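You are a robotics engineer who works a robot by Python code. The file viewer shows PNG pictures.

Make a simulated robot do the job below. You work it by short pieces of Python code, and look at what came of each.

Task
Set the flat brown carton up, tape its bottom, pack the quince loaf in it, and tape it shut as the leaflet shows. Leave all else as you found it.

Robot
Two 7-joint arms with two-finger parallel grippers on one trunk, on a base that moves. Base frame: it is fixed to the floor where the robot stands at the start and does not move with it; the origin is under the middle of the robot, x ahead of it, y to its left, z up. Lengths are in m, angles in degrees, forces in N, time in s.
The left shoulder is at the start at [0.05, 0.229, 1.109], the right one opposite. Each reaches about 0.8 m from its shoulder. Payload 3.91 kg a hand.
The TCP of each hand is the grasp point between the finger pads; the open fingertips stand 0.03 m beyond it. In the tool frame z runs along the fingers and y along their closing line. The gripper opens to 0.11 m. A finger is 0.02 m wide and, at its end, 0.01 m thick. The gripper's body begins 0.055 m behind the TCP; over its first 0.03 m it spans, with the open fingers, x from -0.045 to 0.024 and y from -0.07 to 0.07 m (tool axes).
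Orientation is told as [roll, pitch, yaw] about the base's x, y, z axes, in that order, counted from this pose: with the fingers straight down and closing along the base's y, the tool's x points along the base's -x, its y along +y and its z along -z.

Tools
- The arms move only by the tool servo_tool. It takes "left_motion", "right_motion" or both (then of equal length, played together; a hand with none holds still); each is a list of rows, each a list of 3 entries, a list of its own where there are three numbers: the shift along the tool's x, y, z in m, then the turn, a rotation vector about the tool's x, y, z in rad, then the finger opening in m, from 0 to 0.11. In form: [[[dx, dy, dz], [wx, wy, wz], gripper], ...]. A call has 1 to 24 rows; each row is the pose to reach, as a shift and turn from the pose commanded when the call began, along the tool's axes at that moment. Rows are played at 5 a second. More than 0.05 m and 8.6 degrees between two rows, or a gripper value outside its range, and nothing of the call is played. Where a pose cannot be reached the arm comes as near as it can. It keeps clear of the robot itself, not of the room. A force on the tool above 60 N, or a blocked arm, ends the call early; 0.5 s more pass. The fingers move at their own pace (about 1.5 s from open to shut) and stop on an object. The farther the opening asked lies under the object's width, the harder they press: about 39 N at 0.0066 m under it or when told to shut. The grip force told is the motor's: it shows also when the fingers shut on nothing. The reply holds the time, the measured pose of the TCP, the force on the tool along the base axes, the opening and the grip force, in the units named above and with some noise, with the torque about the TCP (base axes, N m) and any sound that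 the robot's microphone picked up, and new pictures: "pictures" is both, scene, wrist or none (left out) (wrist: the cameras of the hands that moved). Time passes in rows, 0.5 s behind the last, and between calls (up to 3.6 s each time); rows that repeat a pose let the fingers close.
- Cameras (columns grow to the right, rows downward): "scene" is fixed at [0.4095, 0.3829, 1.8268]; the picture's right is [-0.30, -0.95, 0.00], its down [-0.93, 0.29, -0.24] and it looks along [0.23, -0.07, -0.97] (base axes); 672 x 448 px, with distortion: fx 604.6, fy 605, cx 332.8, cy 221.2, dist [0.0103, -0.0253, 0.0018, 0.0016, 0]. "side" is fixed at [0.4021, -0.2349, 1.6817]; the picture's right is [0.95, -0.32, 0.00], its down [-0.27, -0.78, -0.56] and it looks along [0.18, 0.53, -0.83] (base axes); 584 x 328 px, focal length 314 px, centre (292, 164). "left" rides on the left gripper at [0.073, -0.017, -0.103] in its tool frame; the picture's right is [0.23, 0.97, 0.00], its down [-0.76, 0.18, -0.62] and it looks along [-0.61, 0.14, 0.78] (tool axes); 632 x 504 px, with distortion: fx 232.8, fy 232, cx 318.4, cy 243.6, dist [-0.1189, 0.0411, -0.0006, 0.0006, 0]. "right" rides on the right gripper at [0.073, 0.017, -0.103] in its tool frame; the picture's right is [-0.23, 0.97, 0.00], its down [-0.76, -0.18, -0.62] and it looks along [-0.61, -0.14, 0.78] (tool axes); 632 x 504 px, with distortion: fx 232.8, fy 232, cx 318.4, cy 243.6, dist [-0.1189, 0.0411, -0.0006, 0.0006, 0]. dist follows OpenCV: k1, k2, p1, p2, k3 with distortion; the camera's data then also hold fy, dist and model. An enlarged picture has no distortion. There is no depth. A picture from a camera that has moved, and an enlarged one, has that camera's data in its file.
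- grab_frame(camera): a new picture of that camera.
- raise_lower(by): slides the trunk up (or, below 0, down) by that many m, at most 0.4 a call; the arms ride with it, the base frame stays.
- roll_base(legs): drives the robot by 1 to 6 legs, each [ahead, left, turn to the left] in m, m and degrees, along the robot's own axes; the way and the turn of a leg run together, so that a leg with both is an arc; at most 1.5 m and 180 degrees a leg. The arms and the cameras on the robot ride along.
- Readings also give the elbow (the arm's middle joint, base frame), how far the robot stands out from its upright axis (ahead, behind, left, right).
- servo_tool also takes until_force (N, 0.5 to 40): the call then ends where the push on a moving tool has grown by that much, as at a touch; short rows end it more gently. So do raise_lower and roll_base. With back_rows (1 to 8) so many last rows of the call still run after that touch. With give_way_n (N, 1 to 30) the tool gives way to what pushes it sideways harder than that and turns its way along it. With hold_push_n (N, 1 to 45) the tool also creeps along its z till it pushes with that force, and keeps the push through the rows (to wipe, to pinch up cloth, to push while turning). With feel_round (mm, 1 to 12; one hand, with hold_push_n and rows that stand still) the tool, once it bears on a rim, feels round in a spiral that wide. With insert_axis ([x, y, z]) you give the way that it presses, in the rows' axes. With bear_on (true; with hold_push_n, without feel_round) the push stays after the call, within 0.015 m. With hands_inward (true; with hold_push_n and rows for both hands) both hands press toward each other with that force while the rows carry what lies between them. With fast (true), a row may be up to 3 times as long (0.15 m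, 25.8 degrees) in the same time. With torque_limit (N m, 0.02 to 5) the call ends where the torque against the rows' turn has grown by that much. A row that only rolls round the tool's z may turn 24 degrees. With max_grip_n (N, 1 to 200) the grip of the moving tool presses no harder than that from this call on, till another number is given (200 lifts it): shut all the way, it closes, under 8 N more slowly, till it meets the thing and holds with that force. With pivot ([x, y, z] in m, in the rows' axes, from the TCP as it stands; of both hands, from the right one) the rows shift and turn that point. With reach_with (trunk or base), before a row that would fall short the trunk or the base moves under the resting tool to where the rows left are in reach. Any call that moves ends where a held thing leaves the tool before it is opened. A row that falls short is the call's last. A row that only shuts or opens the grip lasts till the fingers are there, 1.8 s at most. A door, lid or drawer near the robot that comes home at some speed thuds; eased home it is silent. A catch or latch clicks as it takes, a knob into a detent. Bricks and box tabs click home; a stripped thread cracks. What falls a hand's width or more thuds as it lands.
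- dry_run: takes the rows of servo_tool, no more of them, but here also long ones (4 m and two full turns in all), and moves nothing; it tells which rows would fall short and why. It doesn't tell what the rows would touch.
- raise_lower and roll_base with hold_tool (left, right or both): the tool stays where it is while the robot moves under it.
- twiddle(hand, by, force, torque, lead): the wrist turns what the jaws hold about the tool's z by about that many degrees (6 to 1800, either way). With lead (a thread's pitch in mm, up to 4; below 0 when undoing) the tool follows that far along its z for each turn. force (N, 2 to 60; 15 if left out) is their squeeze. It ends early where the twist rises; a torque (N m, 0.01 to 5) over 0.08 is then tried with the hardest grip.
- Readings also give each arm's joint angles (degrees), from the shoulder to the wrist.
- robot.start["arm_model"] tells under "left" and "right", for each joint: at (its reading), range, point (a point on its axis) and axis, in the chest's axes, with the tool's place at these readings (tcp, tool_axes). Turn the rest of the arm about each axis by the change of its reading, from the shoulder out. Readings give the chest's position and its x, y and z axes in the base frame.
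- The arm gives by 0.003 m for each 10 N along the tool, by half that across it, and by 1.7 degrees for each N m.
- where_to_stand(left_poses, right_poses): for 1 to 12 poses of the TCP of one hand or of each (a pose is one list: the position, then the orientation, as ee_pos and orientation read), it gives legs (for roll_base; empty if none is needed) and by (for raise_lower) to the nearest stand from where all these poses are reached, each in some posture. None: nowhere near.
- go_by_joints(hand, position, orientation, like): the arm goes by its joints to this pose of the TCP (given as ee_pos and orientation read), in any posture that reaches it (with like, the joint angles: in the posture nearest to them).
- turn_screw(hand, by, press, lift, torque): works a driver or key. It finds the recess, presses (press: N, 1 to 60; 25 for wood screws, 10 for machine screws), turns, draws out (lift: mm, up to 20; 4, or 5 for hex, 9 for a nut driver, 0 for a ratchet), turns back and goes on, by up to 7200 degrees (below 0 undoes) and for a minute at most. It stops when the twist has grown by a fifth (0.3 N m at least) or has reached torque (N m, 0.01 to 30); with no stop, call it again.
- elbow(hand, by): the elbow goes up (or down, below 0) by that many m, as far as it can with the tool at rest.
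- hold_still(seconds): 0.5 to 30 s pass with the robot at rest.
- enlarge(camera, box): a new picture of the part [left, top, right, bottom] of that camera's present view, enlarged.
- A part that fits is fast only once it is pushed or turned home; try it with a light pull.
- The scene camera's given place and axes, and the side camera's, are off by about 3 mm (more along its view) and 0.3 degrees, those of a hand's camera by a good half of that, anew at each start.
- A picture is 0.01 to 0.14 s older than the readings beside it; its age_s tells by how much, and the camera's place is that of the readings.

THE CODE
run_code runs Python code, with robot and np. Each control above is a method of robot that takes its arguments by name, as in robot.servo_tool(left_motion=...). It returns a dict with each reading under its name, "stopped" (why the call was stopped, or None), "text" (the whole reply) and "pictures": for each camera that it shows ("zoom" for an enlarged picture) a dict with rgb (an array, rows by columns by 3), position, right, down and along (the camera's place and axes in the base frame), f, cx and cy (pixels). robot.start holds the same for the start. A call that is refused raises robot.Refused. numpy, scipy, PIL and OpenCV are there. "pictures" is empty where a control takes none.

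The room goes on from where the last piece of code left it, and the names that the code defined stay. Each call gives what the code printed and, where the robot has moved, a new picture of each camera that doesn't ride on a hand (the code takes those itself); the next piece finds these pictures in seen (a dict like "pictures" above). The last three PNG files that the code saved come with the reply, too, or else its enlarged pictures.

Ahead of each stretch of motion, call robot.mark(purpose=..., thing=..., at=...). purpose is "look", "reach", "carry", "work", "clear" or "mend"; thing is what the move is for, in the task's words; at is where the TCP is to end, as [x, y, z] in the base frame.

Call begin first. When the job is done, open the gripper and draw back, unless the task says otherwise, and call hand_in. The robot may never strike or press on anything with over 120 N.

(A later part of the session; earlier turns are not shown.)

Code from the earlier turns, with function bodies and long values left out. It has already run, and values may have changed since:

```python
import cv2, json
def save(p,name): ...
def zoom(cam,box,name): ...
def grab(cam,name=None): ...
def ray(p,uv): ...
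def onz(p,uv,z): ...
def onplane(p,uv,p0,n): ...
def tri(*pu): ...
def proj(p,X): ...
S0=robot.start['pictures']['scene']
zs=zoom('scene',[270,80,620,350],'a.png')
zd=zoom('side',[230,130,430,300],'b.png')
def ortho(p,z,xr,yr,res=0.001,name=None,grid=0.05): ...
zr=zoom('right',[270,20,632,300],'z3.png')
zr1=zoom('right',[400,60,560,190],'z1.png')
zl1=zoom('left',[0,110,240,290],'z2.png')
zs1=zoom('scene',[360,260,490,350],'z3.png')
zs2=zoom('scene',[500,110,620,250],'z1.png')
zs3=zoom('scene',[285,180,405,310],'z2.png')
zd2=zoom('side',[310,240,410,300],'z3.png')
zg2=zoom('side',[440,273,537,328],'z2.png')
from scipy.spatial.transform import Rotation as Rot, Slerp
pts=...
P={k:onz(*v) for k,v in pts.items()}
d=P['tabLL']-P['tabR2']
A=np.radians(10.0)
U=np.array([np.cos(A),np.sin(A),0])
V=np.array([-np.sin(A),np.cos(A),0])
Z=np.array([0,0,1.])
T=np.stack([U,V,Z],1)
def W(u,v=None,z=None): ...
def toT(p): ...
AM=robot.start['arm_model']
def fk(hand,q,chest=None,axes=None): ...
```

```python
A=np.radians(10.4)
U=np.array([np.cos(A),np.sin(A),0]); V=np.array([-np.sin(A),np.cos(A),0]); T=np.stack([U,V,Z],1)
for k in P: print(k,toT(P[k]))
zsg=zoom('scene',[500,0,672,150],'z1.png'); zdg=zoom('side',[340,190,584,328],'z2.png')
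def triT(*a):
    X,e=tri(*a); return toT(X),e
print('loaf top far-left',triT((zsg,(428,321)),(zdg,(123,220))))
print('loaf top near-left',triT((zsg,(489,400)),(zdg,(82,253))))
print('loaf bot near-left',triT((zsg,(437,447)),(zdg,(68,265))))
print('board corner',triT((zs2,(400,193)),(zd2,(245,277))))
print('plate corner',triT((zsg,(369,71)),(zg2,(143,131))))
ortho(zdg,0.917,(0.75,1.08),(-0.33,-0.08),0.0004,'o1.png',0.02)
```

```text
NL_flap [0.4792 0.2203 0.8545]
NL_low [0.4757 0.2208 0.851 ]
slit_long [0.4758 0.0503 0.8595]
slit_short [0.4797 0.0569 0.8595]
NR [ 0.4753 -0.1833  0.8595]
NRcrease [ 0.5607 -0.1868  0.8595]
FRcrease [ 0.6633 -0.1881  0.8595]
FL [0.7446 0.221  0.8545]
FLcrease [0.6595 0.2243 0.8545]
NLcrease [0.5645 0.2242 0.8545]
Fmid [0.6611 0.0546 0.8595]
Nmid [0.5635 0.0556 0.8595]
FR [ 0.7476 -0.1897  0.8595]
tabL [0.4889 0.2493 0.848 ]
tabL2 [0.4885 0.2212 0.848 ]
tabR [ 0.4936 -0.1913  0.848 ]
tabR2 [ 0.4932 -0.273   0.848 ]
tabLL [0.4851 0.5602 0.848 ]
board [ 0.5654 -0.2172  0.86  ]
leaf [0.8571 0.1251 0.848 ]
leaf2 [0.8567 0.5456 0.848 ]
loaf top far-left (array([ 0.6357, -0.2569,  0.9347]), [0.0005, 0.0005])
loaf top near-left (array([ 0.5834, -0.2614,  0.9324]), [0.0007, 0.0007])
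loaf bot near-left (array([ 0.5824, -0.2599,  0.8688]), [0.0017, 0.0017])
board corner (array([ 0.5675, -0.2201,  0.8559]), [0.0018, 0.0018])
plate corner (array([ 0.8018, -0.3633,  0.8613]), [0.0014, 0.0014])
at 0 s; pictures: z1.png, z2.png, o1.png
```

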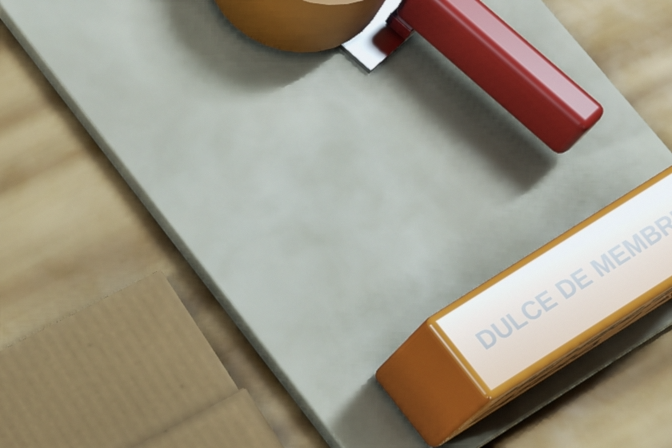

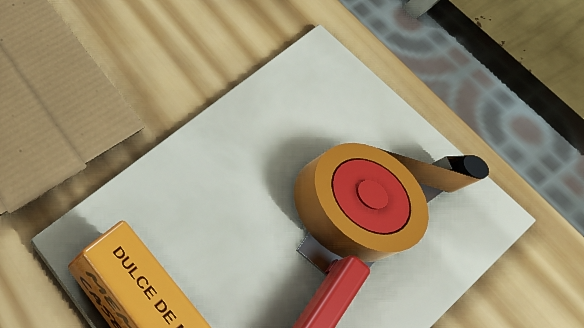

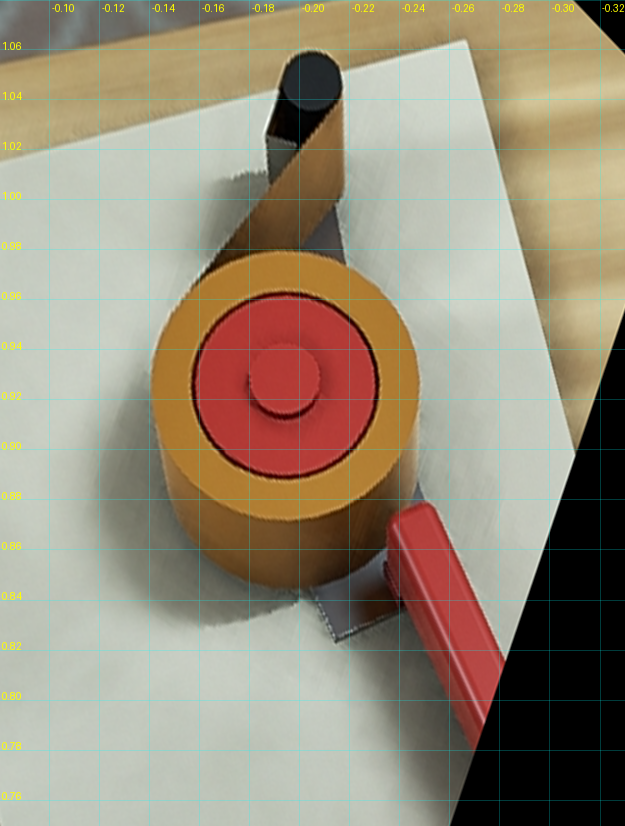

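```python
last=robot.start
cmd={}
R00=np.array([[-1,0,0],[0,1,0],[0,0,-1.]])
def ori2R(o): return Rot.from_euler('xyz',o,degrees=True).as_matrix()@R00
def R2ori(R): return Rot.from_matrix(R@R00.T).as_euler('xyz',degrees=True)
def rot(ax,deg):
    ax={'u':(1,0,0),'v':(0,1,0),'z':(0,0,1)}.get(ax,ax) if isinstance(ax,str) else ax
    ax=np.array(ax,float); return Rot.from_rotvec(ax/np.linalg.norm(ax)*np.radians(deg)).as_matrix()
DOWN=R00.copy()   # all poses below are in the table frame
def meas(h,r=None):
    r=r or last
    return toT(r[h+'_ee_pos']), T.T@ori2R(r[h+'_orientation'])
grip={'left':0.11,'right':0.11}
def sync(*hs):
    for h in hs or ('left','right'): cmd[h]=meas(h)
sync()
def show(r=None):
    r=r or last
    print('t',r['time'],'stopped:',r['stopped'])
    for h in ('left','right'):
        p,R=meas(h,r)
        print(' ',h,'p',p,'ori',R2ori(R).round(1),'F',toT(r[h+'_ft_force']).round(1),'M',toT(r[h+'_ft_torque']).round(2),'w',r[h+'_width'],'g',r[h+'_grip_force'],'q',r[h+'_joint angles'],'elb',toT(r[h+'_elbow']).round(2))
    known={'stopped','text','time','pictures','trunk travel left (down, up)','robot x, y, heading','stands out','chest position','chest axes','arm_model'}|{h+s for h in('left','right') for s in('_ee_pos','_orientation','_ft_force','_ft_torque','_width','_grip_force','_joint angles','_elbow')}
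    for k in r:
        if k not in known: print('  ',k,':',r[k])
def at(pt,R,off):  # TCP so that tool point off lies at pt
    return np.array(pt,float)-R@np.array(off,float)
from scipy.interpolate import PchipInterpolator
def plan(keys,step=0.04,ang=7.5,smooth=True,start=None):
    # keys: {hand:[(p,R,g),...]} equal counts; returns rows of poses
    hs=list(keys); n=len(keys[hs[0]])
    K={h:[((start or {}).get(h) or (cmd[h][0],cmd[h][1],grip[h]))]+[(np.array(p,float),R,g) for p,R,g in keys[h]] for h in hs}
    steps=step if hasattr(step,'__len__') else [step]*n
    cnt=[]
    for i in range(n):
        c=1
        for h in hs:
            a,b=K[h][i],K[h][i+1]
            c=max(c,np.linalg.norm(b[0]-a[0])/steps[i],np.degrees(Rot.from_matrix(a[1].T@b[1]).magnitude())/ang)
        cnt.append(int(np.ceil(c-1e-6)))
    for _ in range(40):
        tk=np.concatenate([[0],np.cumsum(cnt)]); tt=np.arange(0,tk[-1]+1); out={}; bad=None
        for h in hs:
            Pk=np.array([k[0] for k in K[h]])
            Pp=PchipInterpolator(tk,Pk)(tt) if smooth and n>1 else np.stack([np.interp(tt,tk,Pk[:,j]) for j in range(3)],1)
            Rr=Slerp(tk,Rot.from_matrix([k[1] for k in K[h]]))(tt).as_matrix()
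            G=np.interp(tt,tk,[k[2] for k in K[h]])
            out[h]=list(zip(Pp[1:],Rr[1:],G[1:]))
            dd=np.linalg.norm(np.diff(Pp,axis=0),axis=1)
            if dd.max()>0.049: bad=np.searchsorted(tk,dd.argmax(),side='right')-1
        if bad is None: break
        cnt[bad]+=1
    return out
def torows(h,poses):
    p0,R0=cmd[h]
    return [[(R0.T@(p-p0)).tolist(),Rot.from_matrix(R0.T@R).as_rotvec().tolist(),float(np.clip(g,0,0.11))] for p,R,g in poses]
def play(poses,quiet=False,**kw):
    global last
    hs=list(poses); n=len(poses[hs[0]]); k=int(np.ceil(n/24)); m=int(np.ceil(n/k))
    for i in range(0,n,m):
        a={h+'_motion':torows(h,poses[h][i:i+m]) for h in hs}
        last=robot.servo_tool(**a,**kw)
        for h in hs:
            p,R,g=poses[h][i:i+m][-1]; cmd[h]=(np.array(p),R); grip[h]=g
            if last['stopped'] or 'hold_push_n' in kw or 'give_way_n' in kw: sync(h)
        if last['stopped']: break
    for h in hs:
        p,R=meas(h); e=np.linalg.norm(p-cmd[h][0]); ea=np.degrees(Rot.from_matrix(R.T@cmd[h][1]).magnitude())
        if e>0.002 or ea>0.8: print('  dev',h,(p-cmd[h][0]).round(4),round(ea,1))
    if not quiet: show()
    return last
def go(left=None,right=None,step=0.04,ang=7.5,smooth=True,**kw):
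    keys={h:k for h,k in (('left',left),('right',right)) if k}
    return play(plan(keys,step,ang,smooth),**kw)
def dry(left=None,right=None):
    keys={h:k for h,k in (('left',left),('right',right)) if k}
    r=robot.dry_run(**{h+'_motion':torows(h,[(np.array(p,float),R,g) for p,R,g in keys[h]]) for h in keys}); print(r['text']); return r
def mark(purpose,thing,p): robot.mark(purpose=purpose,thing=thing,at=[float(x) for x in W(p)])
def basepose():
    x,y,hd=last['robot x, y, heading']; p=toT([x,y,0]); return p[0],p[1],hd-np.degrees(A)
def drive(u,v,hd=0,**kw):
    global last
    u0,v0,h0=basepose(); dh=hd-h0
    d=rot('z',-(h0+dh/2))@np.array([u-u0,v-v0,0]); d/=np.sinc(np.radians(dh)/2/np.pi)
    last=robot.roll_base(legs=[[float(d[0]),float(d[1]),float(dh)]],**kw)
    held=kw.get('hold_tool')
    for h in('left','right'):
        if held not in (h,'both'): sync(h)
    print('base',np.round(basepose(),4)); return last
def trunk(by,**kw):
    global last
    last=robot.raise_lower(by=float(by),**kw)
    held=kw.get('hold_tool')
    for h in('left','right'):
        if held not in (h,'both'): sync(h)
    return last
def still(s=0.6):
    global last
    last=robot.hold_still(seconds=s); show(); return last
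def pose6(p,R): return [float(x) for x in W(p)]+[float(x) for x in R2ori(T@R)]
def ik(h,p,R,q,base,it=30,mid=0.05):
    # base=(u,v,heading,chest z)
    C=rot('z',base[2]); c=np.array([base[0],base[1],base[3]])
    pl=C.T@(np.array(p)-c); Rl=C.T@R; q=np.array(q,float); rg=np.array(AM[h]['range'])
    for k in range(it):
        t,Rt,pts,axs=fk(h,q)
        e=np.concatenate([pl-t,0.3*Rot.from_matrix(Rl@Rt.T).as_rotvec()])
        J=np.concatenate([np.cross(axs,t-pts).T,0.3*axs.T])
        Ji=J.T@np.linalg.inv(J@J.T+1e-5*np.eye(6))
        x=(q-rg.mean(1))/(np.diff(rg,axis=1)[:,0]/2)
        dq=Ji@e-(np.eye(7)-Ji@J)@(mid*x**5*4)*(k<it-5)
        dq*=min(1,0.3/max(1e-9,np.abs(dq).max()))
        q=np.clip(q+np.degrees(dq),rg[:,0],rg[:,1])
    t,Rt,pts,axs=fk(h,q)
    return q,np.linalg.norm(pl-t),np.degrees(Rot.from_matrix(Rl@Rt.T).magnitude()),pts@C.T+c
def simik(h,keys,q,base):
    t,Rt,_,_=fk(h,q); C=rot('z',base[2]); c=np.array([base[0],base[1],base[3]])
    cur=(C@t+c,Rot.from_matrix(C@Rt).as_matrix(),0)
    for k in keys:
        worst=0
        for p,R,g in plan({h:[k]},start={h:cur})[h]:
            q,e,ea,pts=ik(h,p,R,q,base,12); worst=max(worst,e)
        cur=(np.array(k[0],float),k[1],0)
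        print(h,np.round(k[0],3),q.round(0),'err',round(worst,4),round(ea,1),'elb',pts[3].round(2),'wr',pts[5].round(2))
    return q
ZT=0.848
RL=rot('u',-45)@DOWN; RR=rot('u',12)@DOWN; FWD=rot('v',-90)@DOWN
print(FWD)
base=(0.10,0.05,0,1.26)
kl=[(at((0.612,0.237,ZT),RL,(0,0.01,0.03)),RL,0),((0.44,0.24,0.94),FWD,.05),((0.50,0.22,0.94),FWD,.05),((0.55,0.22,1.08),rot('v',-45)@DOWN,0),((0.63,0.2,1.1),DOWN,0)]
kr=[(at((0.612,-0.195,ZT),RR,(0,-0.065,0.03)),RR,0),((0.612,-0.02,1.02),rot('u',45)@DOWN,0),((0.44,-0.04,0.94),FWD,.05),((0.50,-0.02,0.94),FWD,.05),((0.55,-0.02,1.08),rot('v',-45)@DOWN,0),((0.63,-0.04,1.1),DOWN,0)]
simik('left',kl,last['left_joint angles'],base); simik('right',kr,last['right_joint angles'],base)
```

```text
[[-0.  0.  1.]
 [ 0.  1.  0.]
 [-1.  0. -0.]]
left [0.612 0.251 0.876] [-66. 138.  41.  80. 164. -38. -23.] err 0.2153 27.0 elb [0.37 0.48 1.34] wr [0.63 0.38 1.22]
left [0.44 0.24 0.94] [-66. 147.  26. 140. 104. 115. -91.] err 0.3374 63.1 elb [0.4  0.44 1.35] wr [0.35 0.25 1.13]
left [0.5  0.22 0.94] [ -66.  147.   35.  134.   93.  115. -112.] err 0.3888 85.2 elb [0.4  0.44 1.35] wr [0.4  0.22 1.15]
left [0.55 0.22 1.08] [-52. 142.  40. 144. 164.  72. -59.] err 0.3688 54.7 elb [0.36 0.46 1.4 ] wr [0.37 0.22 1.22]
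left [0.63 0.2  1.1 ] [-66. 147.  61.  83. 113. -75.  47.] err 0.1805 6.4 elb [0.4  0.43 1.36] wr [0.63 0.25 1.31]
right [ 0.612 -0.138  0.891] [  71.   38.  -94.   79.  -93.   64. -141.] err 0.0 0.0 elb [ 0.39 -0.36  1.17] wr [ 0.61 -0.18  1.08]
right [ 0.612 -0.02   1.02 ] [  64.   37.  -70.   86.  -76.   62. -144.] err 0.0 0.0 elb [ 0.38 -0.35  1.15] wr [ 0.61 -0.15  1.15]
right [ 0.44 -0.04  0.94] [  79.  -19. -147.  118. -164.  115.   -9.] err 0.1422 27.3 elb [ 0.43 -0.07  1.19] wr [0.22 0.03 0.99]
right [ 0.5  -0.02  0.94] [  82.  -13. -147.  109. -164.  115.  -17.] err 0.0752 14.3 elb [ 0.44 -0.1   1.2 ] wr [0.3  0.04 0.98]
right [ 0.55 -0.02  1.08] [ 110.   24. -119.  126. -133.   75.  -66.] err 0.0291 0.0 elb [ 0.43 -0.29  1.35] wr [ 0.42 -0.02  1.21]
right [ 0.63 -0.04  1.1 ] [  99.   22.  -99.   78.  -80.   86. -125.] err 0.0 0.0 elb [ 0.44 -0.27  1.31] wr [ 0.63 -0.04  1.29]
at 0 s; pictures: none, as the robot has not moved
```

```python
import warnings; warnings.filterwarnings('ignore')
def aik(h,p,R,base,n=72):
    C=rot('z',base[2]); c=np.array([base[0],base[1],base[3]]); sg=1 if h=='left' else -1
    pl=C.T@(np.array(p,float)-c); Rl=C.T@R; S=np.array([0.05,0.229*sg,0])
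    d=pl-0.19*Rl[:,2]-S; D=np.linalg.norm(d)
    e=np.array([0.02,0,-0.31]); f=np.array([-0.02,0,-0.30]); le,lf=np.linalg.norm(e),np.linalg.norm(f)
    cs=(D*D-le*le-lf*lf)/(2*le*lf)
    if abs(cs)>1: return np.zeros((0,7)),np.zeros(0),np.zeros((0,3))
    q4=np.degrees(np.arccos(cs)+np.arctan2(.02,.31)+np.arctan2(.02,.30))
    R4=rot('v',-q4); w=e+R4@f
    R0=Rot.align_vectors([d],[w])[0]
    R3=Rot.from_rotvec(np.outer(np.linspace(0,2*np.pi,n,endpoint=False),d/D))*R0
    a=R3.as_euler('YXZ',degrees=True); M=R3.as_matrix()
    b=Rot.from_matrix(np.transpose(M@R4,(0,2,1))@Rl@R00.T).as_euler('ZYZ',degrees=True)
    E=(M@e+S)@C.T+c
    wr=lambda x:(x+180)%360-180
    Q=[]
    for aa in (a,np.stack([a[:,0]+180,180-a[:,1],a[:,2]+180],1)):
        for bb in (b,np.stack([b[:,0]+180,-b[:,1],b[:,2]+180],1)):
            Q.append(wr(np.stack([-aa[:,0],sg*aa[:,1],aa[:,2],np.full(n,q4),bb[:,0],-bb[:,1],bb[:,2]],1)))
    Q=np.concatenate(Q); E=np.tile(E,(4,1)); rg=np.array(AM[h]['range'])
    m=np.minimum(Q-rg[:,0],rg[:,1]-Q).min(1); ok=m>0
    return Q[ok],m[ok],E[ok]
def best(h,p,R,base,tag=''):
    Q,m,E=aik(h,p,R,base)
    if not len(Q): print(tag,h,np.round(p,3),'NONE'); return
    for s in (1,-1):
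        k=np.where(np.sign(Q[:,5])==s)[0]
        if len(k):
            rg=np.array(AM[h]['range']); x=((Q[k]-rg.mean(1))/(np.diff(rg,axis=1)[:,0]/2))
            i=k[(x**6).sum(1).argmin()]; print(tag,h,np.round(p,3),Q[i].round(0),'m',m[i].round(0),'n',len(k),'elb',E[i].round(2))
for k in kl: best('left',k[0],k[1],base)
for k in kr: best('right',k[0],k[1],base)
print('camera up')
FL=rot('z',180)
for k in kl: best('left',k[0],k[1]@FL,base)
for k in kr: best('right',k[0],k[1]@FL,base)
print('low trunk, base back')
b2=(0.03,0.08,0,1.05)
for k in kl: best('left',k[0],k[1],b2)
for k in kr: best('right',k[0],k[1],b2)
```

```text
left [0.612 0.251 0.876] [  77.   40. -120.   65.  -22.   48.  163.] m 9.0 n 28 elb [0.39 0.47 1.2 ]
 left [0.612 0.251 0.876] [ 41.  38. -49.  65. 100. -71.   5.] m 44.0 n 53 elb [0.33 0.46 1.08]
 left [0.44 0.24 0.94] [-16.  44. -50. 121.  94.  60. -74.] m 23.0 n 36 elb [0.1  0.48 1.03]
 left [0.44 0.24 0.94] [-11.  46. -57. 121. -83. -64. 107.] m 23.0 n 35 elb [0.12 0.49 1.04]
 left [0.5  0.22 0.94] [-11.  34. -44. 115.  99.  50. -80.] m 29.0 n 33 elb [0.11 0.44 1.  ]
 left [0.5  0.22 0.94] [ -7.  37. -48. 115. -79. -54. 101.] m 29.0 n 33 elb [0.13 0.45 1.  ]
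 left [0.55 0.22 1.08] [  93.   52. -103.  134. -142.   78.  -89.] m 10.0 n 23 elb [0.36 0.51 1.26]
 left [0.55 0.22 1.08] [ 78.  53. -87. 134.  35. -84.  84.] m 10.0 n 35 elb [0.35 0.51 1.22]
 left [0.63 0.2  1.1 ] [ 101.   30. -102.   82.  -80.   85. -130.] m 30.0 n 19 elb [0.42 0.42 1.31]
 left [0.63 0.2  1.1 ] [ 98.  31. -96.  82.  97. -89.  51.] m 26.0 n 19 elb [0.42 0.42 1.29]
 right [ 0.612 -0.138  0.891] [ 68.  38.  90.  79.  95.  66. 141.] m 31.0 n 29 elb [ 0.39 -0.36  1.17]
 right [ 0.612 -0.138  0.891] [ 60.  38.  77.  79. -78. -72. -38.] m 43.0 n 36 elb [ 0.38 -0.35  1.14]
 right [ 0.612 -0.02   1.02 ] [ 60.  36.  64.  86.  80.  65. 143.] m 29.0 n 28 elb [ 0.38 -0.35  1.14]
 right [ 0.612 -0.02   1.02 ] [ 56.  34.  58.  86. -96. -69. -37.] m 46.0 n 28 elb [ 0.38 -0.34  1.12]
 right [ 0.44 -0.04  0.94] [-16.  23.  53. 115. -89.  56.  86.] m 29.0 n 28 elb [ 0.08 -0.29  0.98]
 right [ 0.44 -0.04  0.94] [ -8.  28.  62. 115.  86. -65. -94.] m 29.0 n 26 elb [ 0.12 -0.31  0.98]
 right [ 0.5  -0.02  0.94] [ -6.  18.  52. 108. -96.  54.  90.] m 36.0 n 30 elb [ 0.13 -0.26  0.96]
 right [ 0.5  -0.02  0.94] [ -2.  21.  57. 108.  81. -58. -91.] m 36.0 n 29 elb [ 0.15 -0.27  0.96]
 right [ 0.55 -0.02  1.08] [104.  26. 114. 126. 135.  80.  70.] m 18.0 n 26 elb [ 0.43 -0.3   1.32]
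 right [ 0.55 -0.02  1.08] [  90.   30.  100.  126.  -40.  -89. -100.] m 18.0 n 36 elb [ 0.43 -0.32  1.26]
 right [ 0.63 -0.04  1.1 ] [101.  21. 102.  78.  78.  85. 125.] m 30.0 n 19 elb [ 0.44 -0.27  1.31]
 right [ 0.63 -0.04  1.1 ] [ 98.  22.  97.  78. -98. -88. -55.] m 27.0 n 19 elb [ 0.44 -0.28  1.3 ]
camera up
 left [0.612 0.251 0.876] [ 53.  43. -74.  65. -62.  60.   1.] m 55.0 n 51 elb [0.35 0.47 1.12]
 left [0.612 0.251 0.876] [ 81. -14. 127.  65. -73. -88. 119.] m 9.0 n 30 elb [0.45 0.22 1.2 ]
 left [0.44 0.24 0.94] [-16.  44. -50. 121.  94.  60. 106.] m 23.0 n 35 elb [0.1  0.48 1.03]
 left [0.44 0.24 0.94] [-11.  46. -57. 121. -83. -64. -73.] m 23.0 n 35 elb [0.12 0.49 1.04]
 left [0.5  0.22 0.94] [-14.  31. -39. 115.  97.  46.  99.] m 29.0 n 33 elb [0.1  0.43 0.99]
 left [0.5  0.22 0.94] [ -3.  39. -54. 115. -77. -58. -78.] m 29.0 n 33 elb [0.15 0.46 1.01]
 left [0.55 0.22 1.08] [  85.   53.  -95.  134. -144.   81.   87.] m 10.0 n 24 elb [0.35 0.51 1.24]
 left [0.55 0.22 1.08] [ 85.  53. -95. 134.  36. -81. -93.] m 10.0 n 31 elb [0.35 0.51 1.24]
 left [0.63 0.2  1.1 ] [ 101.   30. -102.   82.  -80.   85.   50.] m 30.0 n 19 elb [0.42 0.42 1.31]
 left [0.63 0.2  1.1 ] [  98.   31.  -96.   82.   97.  -89. -129.] m 26.0 n 19 elb [0.42 0.42 1.29]
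 right [ 0.612 -0.138  0.891] [ 68.  38.  90.  79.  95.  66. -39.] m 49.0 n 30 elb [ 0.39 -0.36  1.17]
 right [ 0.612 -0.138  0.891] [ 64.  38.  84.  79. -82. -69. 141.] m 31.0 n 31 elb [ 0.38 -0.36  1.15]
 right [ 0.612 -0.02   1.02 ] [ 68.  38.  76.  86.  72.  58. -35.] m 57.0 n 31 elb [ 0.39 -0.36  1.17]
 right [ 0.612 -0.02   1.02 ] [ 56.  34.  58.  86. -96. -69. 143.] m 29.0 n 27 elb [ 0.38 -0.34  1.12]
 right [ 0.44 -0.04  0.94] [-16.  23.  53. 115. -89.  56. -94.] m 29.0 n 27 elb [ 0.08 -0.29  0.98]
 right [ 0.44 -0.04  0.94] [ -8.  28.  62. 115.  86. -65.  86.] m 29.0 n 27 elb [ 0.12 -0.31  0.98]
 right [ 0.5  -0.02  0.94] [ -6.  18.  52. 108. -96.  54. -90.] m 36.0 n 30 elb [ 0.13 -0.26  0.96]
 right [ 0.5  -0.02  0.94] [ -2.  21.  57. 108.  81. -58.  89.] m 36.0 n 29 elb [ 0.15 -0.27  0.96]
 right [ 0.55 -0.02  1.08] [ 100.   28.  109.  126.  136.   83. -107.] m 18.0 n 27 elb [ 0.43 -0.31  1.3 ]
 right [ 0.55 -0.02  1.08] [ 95.  29. 105. 126. -42. -86.  77.] m 18.0 n 35 elb [ 0.43 -0.31  1.28]
 right [ 0.63 -0.04  1.1 ] [101.  21. 102.  78.  78.  85. -55.] m 30.0 n 19 elb [ 0.44 -0.27  1.31]
 right [ 0.63 -0.04  1.1 ] [ 98.  22.  97.  78. -98. -88. 125.] m 27.0 n 19 elb [ 0.44 -0.28  1.3 ]
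low trunk, base back
 left [0.612 0.251 0.876] [  72.   37.  -64.   64.  -68.   80. -159.] m 13.0 n 32 elb [0.33 0.48 0.98]
 left [0.612 0.251 0.876] [ 70.  36. -58.  64. 108. -82.  22.] m 33.0 n 34 elb [0.33 0.48 0.97]
 left [0.44 0.24 0.94] NONE
 left [0.5  0.22 0.94] [  25.   35.  -49.  135.  147.   73. -118.] m 9.0 n 23 elb [0.2  0.47 0.82]
 left [0.5  0.22 0.94] [ 12.  21. -34. 135. -34. -62.  45.] m 9.0 n 33 elb [0.15 0.41 0.77]
 left [0.55 0.22 1.08] [ 123.   40.  -99.  110. -104.   78. -108.] m 34.0 n 26 elb [0.29 0.49 1.19]
 left [0.55 0.22 1.08] [118.  40. -92. 110.  73. -82.  71.] m 33.0 n 26 elb [0.3  0.49 1.17]
 left [0.63 0.2  1.1 ] [ 114.   -3.  -96.   15.  -76.  112. -161.] m 3.0 n 16 elb [0.36 0.27 1.18]
 left [0.63 0.2  1.1 ] [ 114.   -3.  -91.   15.   99. -112.   20.] m 3.0 n 29 elb [0.36 0.27 1.17]
 right [ 0.612 -0.138  0.891] [ 94.  35.  92.  66.  77.  85. 150.] m 22.0 n 25 elb [ 0.34 -0.31  1.07]
 right [ 0.612 -0.138  0.891] [ 91.  35.  86.  66. -99. -88. -31.] m 27.0 n 25 elb [ 0.34 -0.31  1.05]
 right [ 0.612 -0.02   1.02 ] [ 90.  29.  67.  63.  64.  84. 144.] m 28.0 n 28 elb [ 0.36 -0.28  1.06]
 right [ 0.612 -0.02   1.02 ] [  87.   28.   62.   63. -112.  -86.  -37.] m 29.0 n 25 elb [ 0.36 -0.28  1.05]
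 right [ 0.44 -0.04  0.94] [  13.   26.   49.  143. -136.   74.  128.] m 1.0 n 25 elb [ 0.16 -0.27  0.78]
 right [ 0.44 -0.04  0.94] [  2.  16.  40. 143.  44. -64. -41.] m 1.0 n 29 elb [ 0.11 -0.22  0.75]
 right [ 0.5  -0.02  0.94] [  25.   25.   51.  132. -142.   74.  123.] m 12.0 n 23 elb [ 0.21 -0.26  0.79]
 right [ 0.5  -0.02  0.94] [ 15.  15.  41. 132.  40. -65. -45.] m 12.0 n 34 elb [ 0.17 -0.22  0.76]
 right [ 0.55 -0.02  1.08] [124.  33.  99. 107. 104.  78. 104.] m 37.0 n 23 elb [ 0.31 -0.3   1.2 ]
 right [ 0.55 -0.02  1.08] [119.  33.  93. 107. -74. -82. -75.] m 33.0 n 23 elb [ 0.32 -0.3   1.18]
 right [ 0.63 -0.04  1.1 ] [114.  -3.  96.  15.  76. 112. 161.] m 3.0 n 16 elb [ 0.36 -0.11  1.18]
 right [ 0.63 -0.04  1.1 ] [ 114.   -3.   91.   15.  -99. -112.  -20.] m 3.0 n 29 elb [ 0.36 -0.11  1.17]
at 0 s; pictures: none, as the robot has not moved
```

```python
_aik=aik
def aik(h,p,R,base,n=72):
    Q,m,E=_aik(h,p,R,base,n)
    if h=='right': Q=Q*np.array([1,1,-1,1,-1,1,-1])
    return Q,m,E
def frame(zdir,xdir):
    z=np.array(zdir,float); z/=np.linalg.norm(z); x=np.array(xdir,float); x-=z*(x@z); x/=np.linalg.norm(x)
    return np.stack([x,np.cross(z,x),z],1)
b3=(0.17,-0.08,0,1.2)
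best('right',(0.755,-0.42,0.90),rot('z',14)@DOWN,b3,'gun')
best('right',(0.61,-0.36,0.92),rot('z',90)@DOWN,b3,'loaf+')
best('right',(0.61,-0.36,0.92),rot('z',-90)@DOWN,b3,'loaf-')
for yaw in (30,50):
    t=np.array([-np.cos(np.radians(yaw)),np.sin(np.radians(yaw)),0]); n=np.array([t[1],-t[0],0]); C=np.array([0.70,0.05,1.035])
    b4=(0.10,0.05,0,1.27)
    for s,z,psi in ((-0.134,-0.05,0),(0,0.012,25),(0.134,0.012,55),(0.134,-0.05,60),(0.134,-0.135,60)):
        up=np.cos(np.radians(psi))*Z+np.sin(np.radians(psi))*t; b=np.sin(np.radians(psi))*Z-np.cos(np.radians(psi))*t
        best('right',C+s*t+z*Z+0.22*up+0.036*b,frame(n,up),b4,'tape%d'%yaw)
for a in (0,90,180,270):
    best('right',(0.62,-0.06,1.05),rot('v',a)@frame((0,1,0),(0,0,1)),base,'turn%d'%a)
    best('left',(0.62,0.18,1.05),rot('v',a)@frame((0,-1,0),(0,0,1)),base,'turn%d'%a)
```

```text
gun right [ 0.755 -0.42   0.9  ] [ 88. -14. 110.  56.  80.  72. 126.] m 9.0 n 31 elb [ 0.52 -0.25  1.18]
gun right [ 0.755 -0.42   0.9  ] [ 76.  39. -84.  56.  83. -81.   3.] m 34.0 n 57 elb [ 0.47 -0.49  1.14]
loaf+ right [ 0.61 -0.36  0.92] [ 79.  59. -93. 105. -99.  80. 137.] m 35.0 n 22 elb [ 0.4  -0.56  1.17]
loaf+ right [ 0.61 -0.36  0.92] [ 79.  59. -93. 105.  81. -80. -43.] m 35.0 n 22 elb [ 0.4  -0.56  1.17]
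loaf- right [ 0.61 -0.36  0.92] [ 79.  59. -93. 105. -99.  80. -43.] m 35.0 n 22 elb [ 0.4  -0.56  1.17]
loaf- right [ 0.61 -0.36  0.92] [ 72.  58. -84. 105.  79. -84. 137.] m 31.0 n 22 elb [ 0.39 -0.56  1.15]
tape30 right [ 0.847 -0.035  1.205] [ 78.  11. -56.  23. -34.  52. -90.] m 21.0 n 51 elb [ 0.45 -0.22  1.22]
tape30 right [ 0.847 -0.035  1.205] [ 73.   3.  -6.  23.  94. -61.  96.] m 21.0 n 53 elb [ 0.45 -0.19  1.2 ]
tape30 right [0.648 0.08  1.262] [  59.   28.  -51.  102. -113.   26.  -26.] m 42.0 n 32 elb [ 0.4  -0.31  1.14]
tape30 right [0.648 0.08  1.262] [ 94.  37. -96. 102. -39.  -7. -74.] m 42.0 n 32 elb [ 0.41 -0.35  1.29]
tape30 right [0.446 0.197 1.203] [  91.   15. -106.  129.  162.   56.   50.] m 2.0 n 21 elb [ 0.45 -0.24  1.27]
tape30 right [0.446 0.197 1.203] [  95.   14. -109.  129.  -19.  -57. -125.] m 15.0 n 36 elb [ 0.45 -0.24  1.29]
tape30 right [0.435 0.203 1.126] [  65.   17. -100.  124.  150.   49.   30.] m 14.0 n 30 elb [ 0.42 -0.25  1.14]
tape30 right [0.435 0.203 1.126] [  6.   1. -52. 124.  14. -37. 114.] m 20.0 n 35 elb [ 0.19 -0.17  0.96]
tape30 right [0.435 0.203 1.041] [ 44.  19. -94. 113. 133.  36.  29.] m 31.0 n 32 elb [ 0.36 -0.26  1.05]
tape30 right [0.435 0.203 1.041] [  0.   5. -52. 113.  24. -21. 101.] m 28.0 n 34 elb [ 0.16 -0.19  0.96]
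tape50 right [ 0.809 -0.08   1.205] [ 66.  34. -61.  72. -63.  12. -50.] m 57.0 n 39 elb [ 0.4  -0.34  1.17]
tape50 right [ 0.809 -0.08   1.205] [  91.   37. -104.   72. -111.  -14.   25.] m 43.0 n 38 elb [ 0.41 -0.35  1.27]
tape50 right [0.661 0.096 1.262] [  46.    9.  -38.  107. -160.   46.   -6.] m 4.0 n 18 elb [ 0.38 -0.21  1.07]
tape50 right [0.661 0.096 1.262] [  91.   29.  -93.  107.   -3.  -37. -111.] m 37.0 n 30 elb [ 0.43 -0.31  1.27]
tape50 right [0.511 0.275 1.203] [ 48.  -8. -73. 105. 158.  61.   2.] m 6.0 n 13 elb [ 0.38 -0.12  1.07]
tape50 right [0.511 0.275 1.203] [  91.   -6. -103.  105.   -7.  -72. -131.] m 17.0 n 26 elb [ 0.46 -0.13  1.27]
tape50 right [0.503 0.285 1.126] [ 38.  -7. -76.  99. 145.  52.   3.] m 16.0 n 22 elb [ 0.34 -0.12  1.03]
tape50 right [0.503 0.285 1.126] [  72.   -7. -103.   99.  -23.  -70. -143.] m 16.0 n 25 elb [ 0.44 -0.12  1.17]
tape50 right [0.503 0.285 1.041] [ 29.  -5. -77.  90. 129.  42.  14.] m 18.0 n 28 elb [ 0.3  -0.13  1.  ]
tape50 right [0.503 0.285 1.041] [  53.   -5. -101.   90.  -40.  -60. -143.] m 18.0 n 25 elb [ 0.39 -0.13  1.08]
turn0 right [ 0.62 -0.06  1.05] [ 43.  36. -48.  71. -36.  68. -94.] m 47.0 n 34 elb [ 0.34 -0.35  1.08]
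turn0 right [ 0.62 -0.06  1.05] [ 33.  22. -18.  71. 117. -81.  98.] m 34.0 n 28 elb [ 0.32 -0.29  1.03]
turn0 left [0.62 0.18 1.05] [ 46.  40. -54.  70. -29.  68. -97.] m 47.0 n 33 elb [0.34 0.46 1.1 ]
turn0 left [0.62 0.18 1.05] [ 33.  24. -18.  70. 119. -83.  97.] m 32.0 n 27 elb [0.32 0.4  1.03]
turn90 right [ 0.62 -0.06  1.05] [ 49.  39. -60.  71. -25.  65.  -9.] m 50.0 n 34 elb [ 0.35 -0.36  1.1 ]
turn90 right [ 0.62 -0.06  1.05] [  31.   16.  -10.   71.  109.  -86. -170.] m 2.0 n 21 elb [ 0.32 -0.26  1.01]
turn90 left [0.62 0.18 1.05] [ 49.  41. -60.  70. -24.  67. -10.] m 48.0 n 33 elb [0.34 0.47 1.11]
turn90 left [0.62 0.18 1.05] [  31.   18.   -9.   70.  110.  -88. -170.] m 2.0 n 19 elb [0.32 0.37 1.02]
turn180 right [ 0.62 -0.06  1.05] [ 53.  41. -66.  71. -20.  63.  78.] m 52.0 n 34 elb [ 0.35 -0.37  1.12]
turn180 right [ 0.62 -0.06  1.05] [ 33.  22. -18.  71. 117. -81. -82.] m 34.0 n 28 elb [ 0.32 -0.29  1.03]
turn180 left [0.62 0.18 1.05] [ 53.  42. -67.  70. -19.  66.  77.] m 49.0 n 33 elb [0.35 0.47 1.12]
turn180 left [0.62 0.18 1.05] [ 33.  24. -18.  70. 119. -83. -83.] m 32.0 n 27 elb [0.32 0.4  1.03]
turn270 right [ 0.62 -0.06  1.05] [  75.   42. -106.   71.   14.   63.  148.] m 24.0 n 27 elb [ 0.38 -0.37  1.19]
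turn270 right [ 0.62 -0.06  1.05] [ 33.  22. -18.  71. 117. -81.   8.] m 34.0 n 28 elb [ 0.32 -0.29  1.03]
turn270 left [0.62 0.18 1.05] [  76.   43. -107.   70.   14.   65.  148.] m 24.0 n 25 elb [0.38 0.48 1.2 ]
turn270 left [0.62 0.18 1.05] [ 33.  24. -18.  70. 119. -83.   7.] m 32.0 n 27 elb [0.32 0.4  1.03]
at 0 s; pictures: none, as the robot has not moved
```

```python
mark('reach','flat brown carton',(0.612,0.26,0.93))
trunk(0.15)
drive(0.10,0.05,0)
show(); print(last['text'])
```

```text
base [ 0.0993  0.0503 -0.3   ]
t 4.0 stopped: None
  left p [0.478  0.4564 1.1661] ori [ 0.1  0.  -0.3] F [-0.4 -0.   0.4] M [-0.04  0.01 -0.01] w 0.1099 g 0.2 q [-15.0, 111.3, 19.5, 109.3, 110.5, -86.3, 25.1] elb [0.2  0.57 1.37]
  right p [0.5575 0.0027 1.1954] ori [ 0.2  0.  -0.3] F [-0.8 -0.4  0.5] M [-0.01  0.01 -0.02] w 0.11 g 0.0 q [112.1, 20.1, -96.5, 88.2, -69.4, 91.8, -112.7] elb [ 0.42 -0.27  1.37]
time: 4.0
left_ee_pos: [0.3878, 0.5352, 1.1661]
left_orientation: [0.1, 0.0, 10.1]
left_ft_force: [-0.4, -0.1, 0.4]
left_ft_torque: [-0.04, 0.0, -0.01]
left_width: 0.1099
left_grip_force: 0.2
left_joint angles: [-15.0, 111.3, 19.5, 109.3, 110.5, -86.3, 25.1]
left_elbow: [0.0944, 0.5922, 1.3702]
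right_ee_pos: [0.5479, 0.1033, 1.1954]
right_orientation: [0.2, 0.0, 10.1]
right_ft_force: [-0.7, -0.5, 0.5]
right_ft_torque: [-0.01, 0.01, -0.02]
right_width: 0.11
right_grip_force: 0.0
right_joint angles: [112.1, 20.1, -96.5, 88.2, -69.4, 91.8, -112.7]
right_elbow: [0.465, -0.1848, 1.3694]
trunk travel left (down, up): [-0.478, 0.025]
robot x, y, heading: [0.0886, 0.0674, 10.1]
stands out: [0.506, 0.295, 0.586, 0.378]
chest position: [0.0864, 0.0686, 1.2593]
chest axes: [[0.9845, 0.1755, -0.0006], [-0.1755, 0.9845, -0.0006], [0.0005, 0.0007, 1.0]]
at 4 s; pictures: scene, side
```

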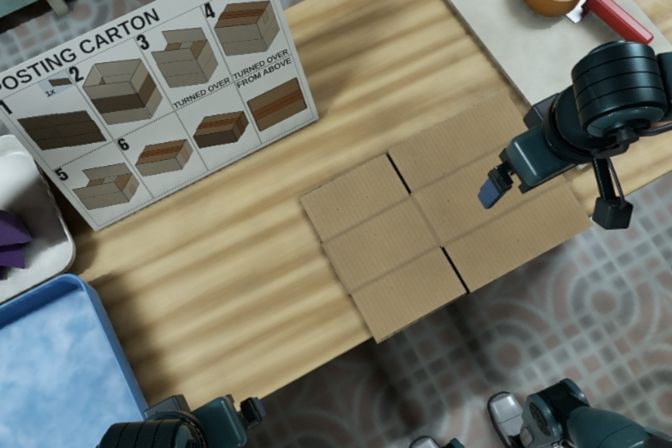

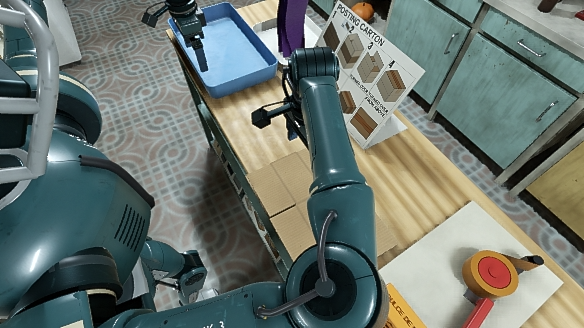

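```python
def curbase():
    c=toT(last['chest position']); return (c[0],c[1],basepose()[2],c[2])
L1=grab('left','l.png'); R1=grab('right','r.png')
pL=np.array([0.612,0.275,0.96]); pR=np.array([0.612,-0.135,1.02])
best('left',pL,RL,curbase()); best('right',pR,RR,curbase())
def jpath(h,q1,q0=None):
    q0=np.array(last[h+'_joint angles'] if q0 is None else q0); b=curbase(); C=rot('z',b[2]); c=np.array([b[0],b[1],b[3]])
    for s in np.linspace(0,1,9):
        t,R,pts,_=fk(h,q0+(np.array(q1)-q0)*s); print((C@t+c).round(3),'elb',(C@pts[3]+c).round(2),'wr',(C@pts[5]+c).round(2))
jpath('left',[52,44,-52,76,108,-70,8]); jpath('right',[82,42,-86,88,90,-78,42])
dry(left=[(pL,RL,0)])
```

```text
left [0.612 0.275 0.96 ] [  45.   45.  -46.   75.  -78.   77. -167.] m 5.0 n 31 elb [0.32 0.49 1.11]
 left [0.612 0.275 0.96 ] [ 48.  47. -53.  75. 107. -74.  12.] m 41.0 n 37 elb [0.32 0.49 1.12]
 right [ 0.612 -0.135  1.02 ] [  83.   42.  -90.   87.  -86.   77. -136.] m 36.0 n 21 elb [ 0.39 -0.37  1.23]
 right [ 0.612 -0.135  1.02 ] [ 83.  42. -90.  87.  94. -77.  44.] m 38.0 n 21 elb [ 0.39 -0.37  1.23]
[0.478 0.455 1.167] elb [0.2  0.57 1.37] wr [0.48 0.46 1.36]
[0.482 0.483 1.147] elb [0.18 0.58 1.33] wr [0.47 0.51 1.34]
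[0.49  0.496 1.119] elb [0.17 0.59 1.28] wr [0.47 0.55 1.3 ]
[0.506 0.491 1.085] elb [0.17 0.59 1.24] wr [0.47 0.57 1.26]
[0.528 0.468 1.052] elb [0.19 0.58 1.2 ] wr [0.49 0.57 1.21]
[0.556 0.428 1.026] elb [0.22 0.57 1.16] wr [0.52 0.55 1.17]
[0.587 0.374 1.008] elb [0.26 0.55 1.14] wr [0.55 0.51 1.14]
[0.616 0.309 1.001] elb [0.3  0.52 1.12] wr [0.59 0.45 1.13]
[0.64  0.239 1.005] elb [0.34 0.48 1.12] wr [0.63 0.38 1.13]
[0.557 0.002 1.197] elb [ 0.42 -0.27  1.37] wr [0.56 0.   1.39]
[0.535 0.076 1.208] elb [ 0.42 -0.28  1.35] wr [ 0.57 -0.02  1.37]
[0.548 0.124 1.259] elb [ 0.42 -0.29  1.33] wr [ 0.58 -0.04  1.35]
[0.604 0.128 1.309] elb [ 0.42 -0.31  1.31] wr [ 0.59 -0.06  1.33]
[0.684 0.088 1.319] elb [ 0.42 -0.32  1.29] wr [ 0.6  -0.08  1.31]
[0.748 0.021 1.271] elb [ 0.41 -0.33  1.27] wr [ 0.61 -0.1   1.29]
[ 0.762 -0.048  1.181] elb [ 0.41 -0.35  1.26] wr [ 0.61 -0.13  1.26]
[ 0.715 -0.101  1.087] elb [ 0.4  -0.36  1.24] wr [ 0.61 -0.15  1.24]
[ 0.621 -0.133  1.031] elb [ 0.39 -0.37  1.23] wr [ 0.61 -0.17  1.22]
left hand would fall short: row 1 (row 1: joint 1, 5 at its end (1 is at the shoulder); short by 0.058 m and 8.0 degrees; another posture of the arm reaches the last pose; with reach_with the robot looks for a place from which the rows are in reach)
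at 4 s; pictures: scene, side, l.png, r.png
```

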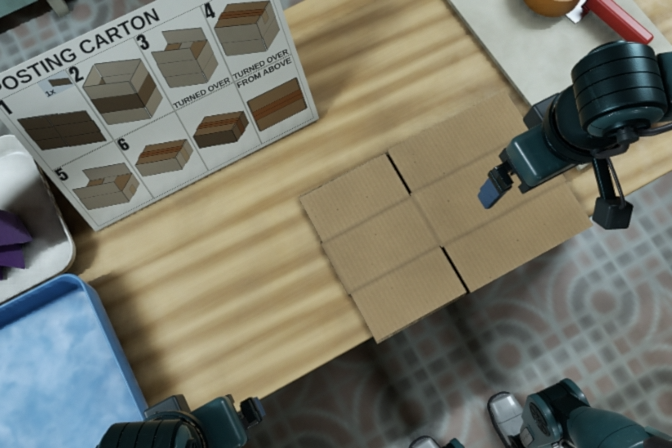

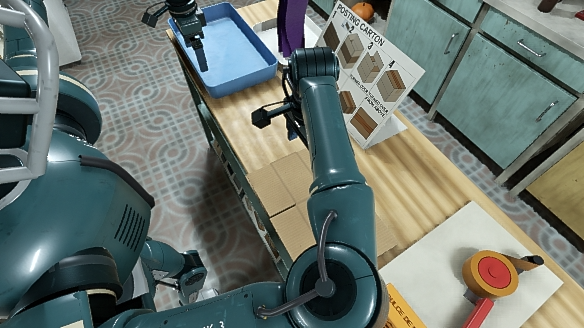

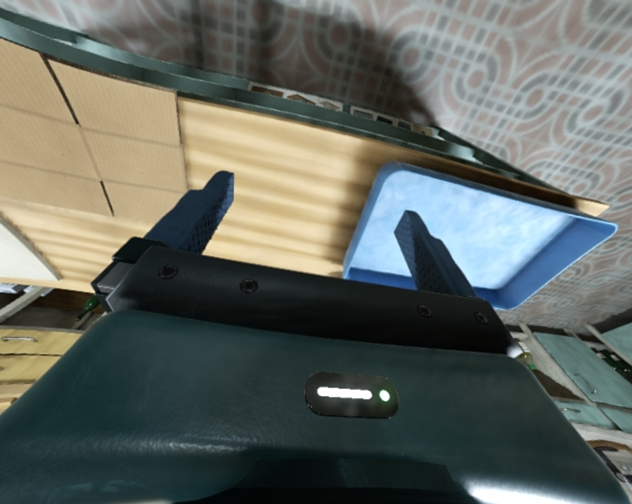

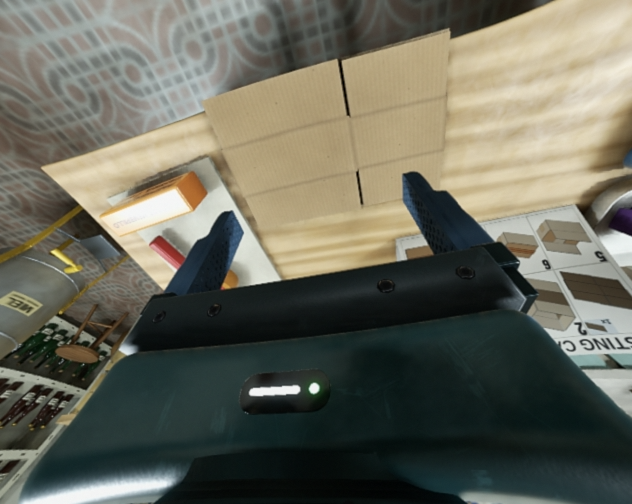

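```python
zloaf=zoom('right',[80,140,250,280],'z1.png')
def joints(h,p,R,like=None):
    global last
    a=pose6(p,R); kw={'like':[float(x) for x in like]} if like is not None else {}
    last=robot.go_by_joints(hand=h,position=a[:3],orientation=a[3:],**kw); cmd[h]=(np.array(p,float),R)
    if last['stopped']: sync(h)
    show(); return last
pL0=at((0.612,0.243,ZT+0.012),RL,(0,0.01,0.03)); pR0=at((0.612,-0.205,ZT+0.03),RR,(0,-0.065,0.03))
mark('reach','flat brown carton',pL0)
joints('left',(0.60,0.30,1.0),RL,[52,48,-53,76,108,-72,12])
print(pL0,pR0)
go(left=[(pL0+[0,0.01,0.07],RL,0.0),(pL0,RL,0)],right=[(pR0+[0,0.01,0.08],RR,0.11),(pR0,RR,0.11)],step=[0.04,0.025])
L2=grab('left','l.png'); R2=grab('right','r.png')
```

```text
t 6.8 stopped: None
  left p [0.601  0.3002 0.9995] ori [-44.9  -0.1   0.1] F [-0.9  0.4  0.4] M [-0.03  0.01  0.  ] w 0.1099 g 0.1 q [50.2, 52.7, -51.5, 79.8, 109.8, -76.9, 14.4] elb [0.31 0.51 1.14]
  right p [0.5572 0.0026 1.1959] ori [ 0.2 -0.1 -0.3] F [ 0.4 -0.3  0.5] M [ 0.    0.01 -0.02] w 0.11 g 0.1 q [112.3, 20.0, -96.6, 88.1, -69.2, 91.8, -112.7] elb [ 0.42 -0.26  1.37]
[0.612  0.2571 0.8883] [ 0.612  -0.1477  0.9209]
  dev left [-0.     -0.0012 -0.0017] 0.2
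  dev right [-0.0023 -0.0027  0.0017] 0.2
t 9.4 stopped: None
  left p [0.612  0.2559 0.8866] ori [-45.1   0.1  -0.1] F [-0.5 -0.2 -0.5] M [0.   0.01 0.  ] w 0.0 g 28.3 q [44.0, 40.2, -54.2, 66.3, 104.3, -69.2, 5.2] elb [0.33 0.47 1.09]
  right p [ 0.6097 -0.1503  0.9226] ori [11.8  0.  -0.1] F [-1.   0.5  0.4] M [-0.03 -0.02  0.02] w 0.11 g 0.1 q [82.2, 39.8, -105.9, 81.5, -83.3, 60.7, -141.4] elb [ 0.39 -0.36  1.22]
   left joints allow a turn about the tool's z of : [170.0, -170.0]
   right joints allow a turn about the tool's z of : [320.0, -30.0]
at 9 s; pictures: scene, side, z1.png, l.png, r.png
```

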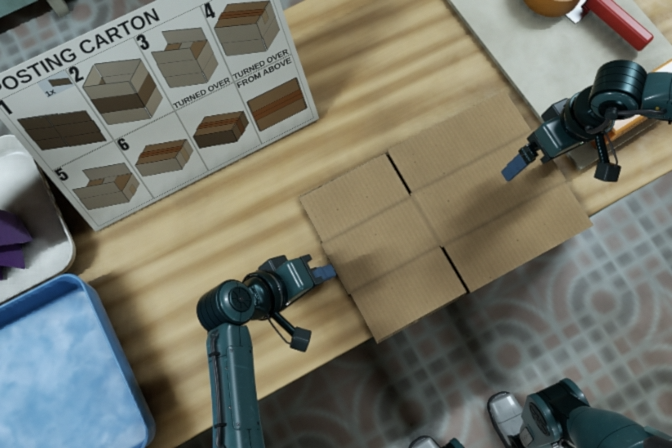

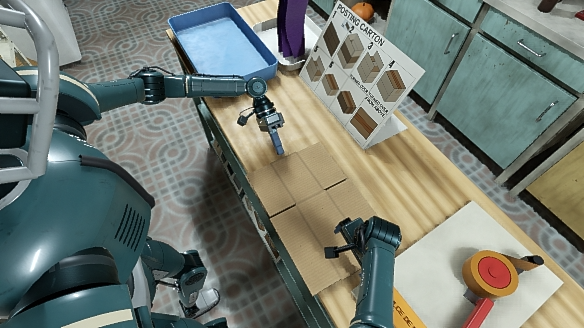

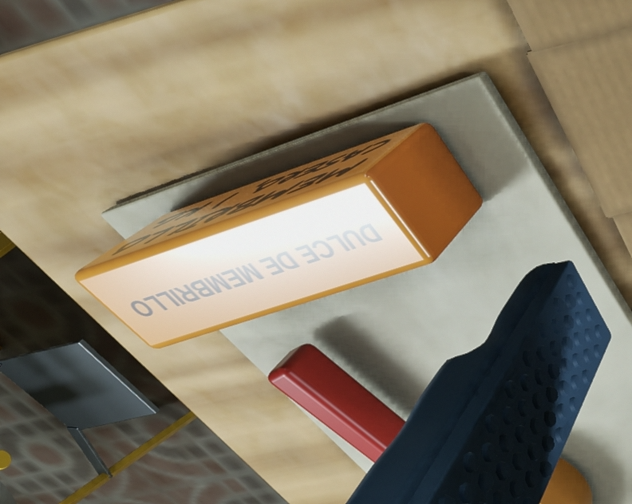

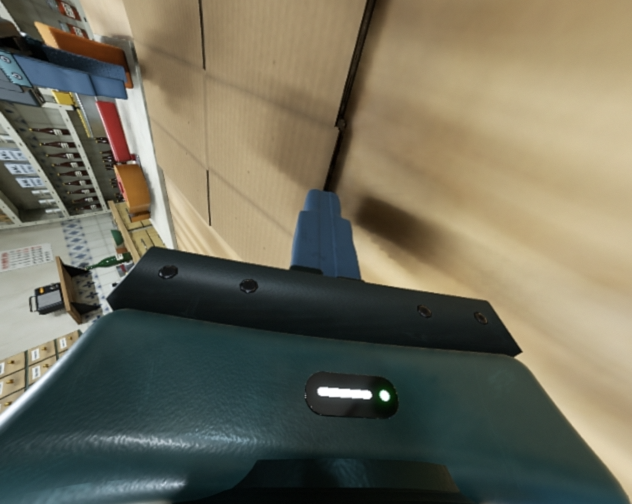

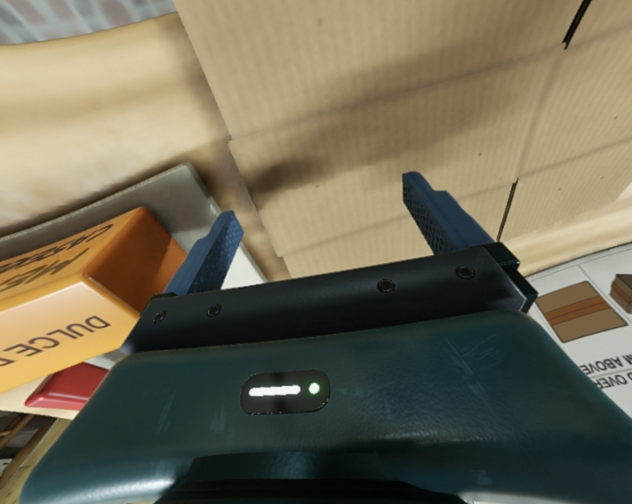

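```python
zz=zoom('left',[290,70,400,200],'z1.png'); zz2=zoom('right',[170,110,330,270],'z2.png')
r=robot.grab_frame(camera='side'); print(r['text'])
sync()
p,R=cmd['left']
go(left=[(p+[0,-0.002,-0.022],RL,0)],step=0.002,until_force=2.5)
p,R=meas('left'); print('tip',p+R@[0,0.01,0.03])
```

```text
taken
t 11.5 stopped: stopped in row 8 (left hand): the force on the tool changed by as much as was asked; the commanded pose now lies on the row's line, as far along as the tool got
  left p [0.6105 0.2545 0.8758] ori [-45.    0.2  -0. ] F [-0.1 -0.2  0.4] M [-0.04  0.01 -0.03] w 0.0 g 29.1 q [43.5, 39.5, -54.1, 64.9, 104.1, -68.8, 4.0] elb [0.33 0.46 1.08]
  right p [ 0.6097 -0.1487  0.924 ] ori [11.8  0.  -0.1] F [ 0.2 -0.  -0.2] M [0.05 0.02 0.  ] w 0.11 g 0.0 q [82.2, 39.9, -105.9, 81.6, -83.3, 60.7, -141.3] elb [ 0.39 -0.36  1.22]
   left joints allow a turn about the tool's z of : [170.0, -170.0]
   stopped in row 8 (left hand) : the force on the tool changed by as much as was asked; the commanded pose now lies on the row's line, as far along as the tool got
tip [0.6104 0.2403 0.8475]
at 11 s; pictures: scene, side, z1.png, z2.png
```

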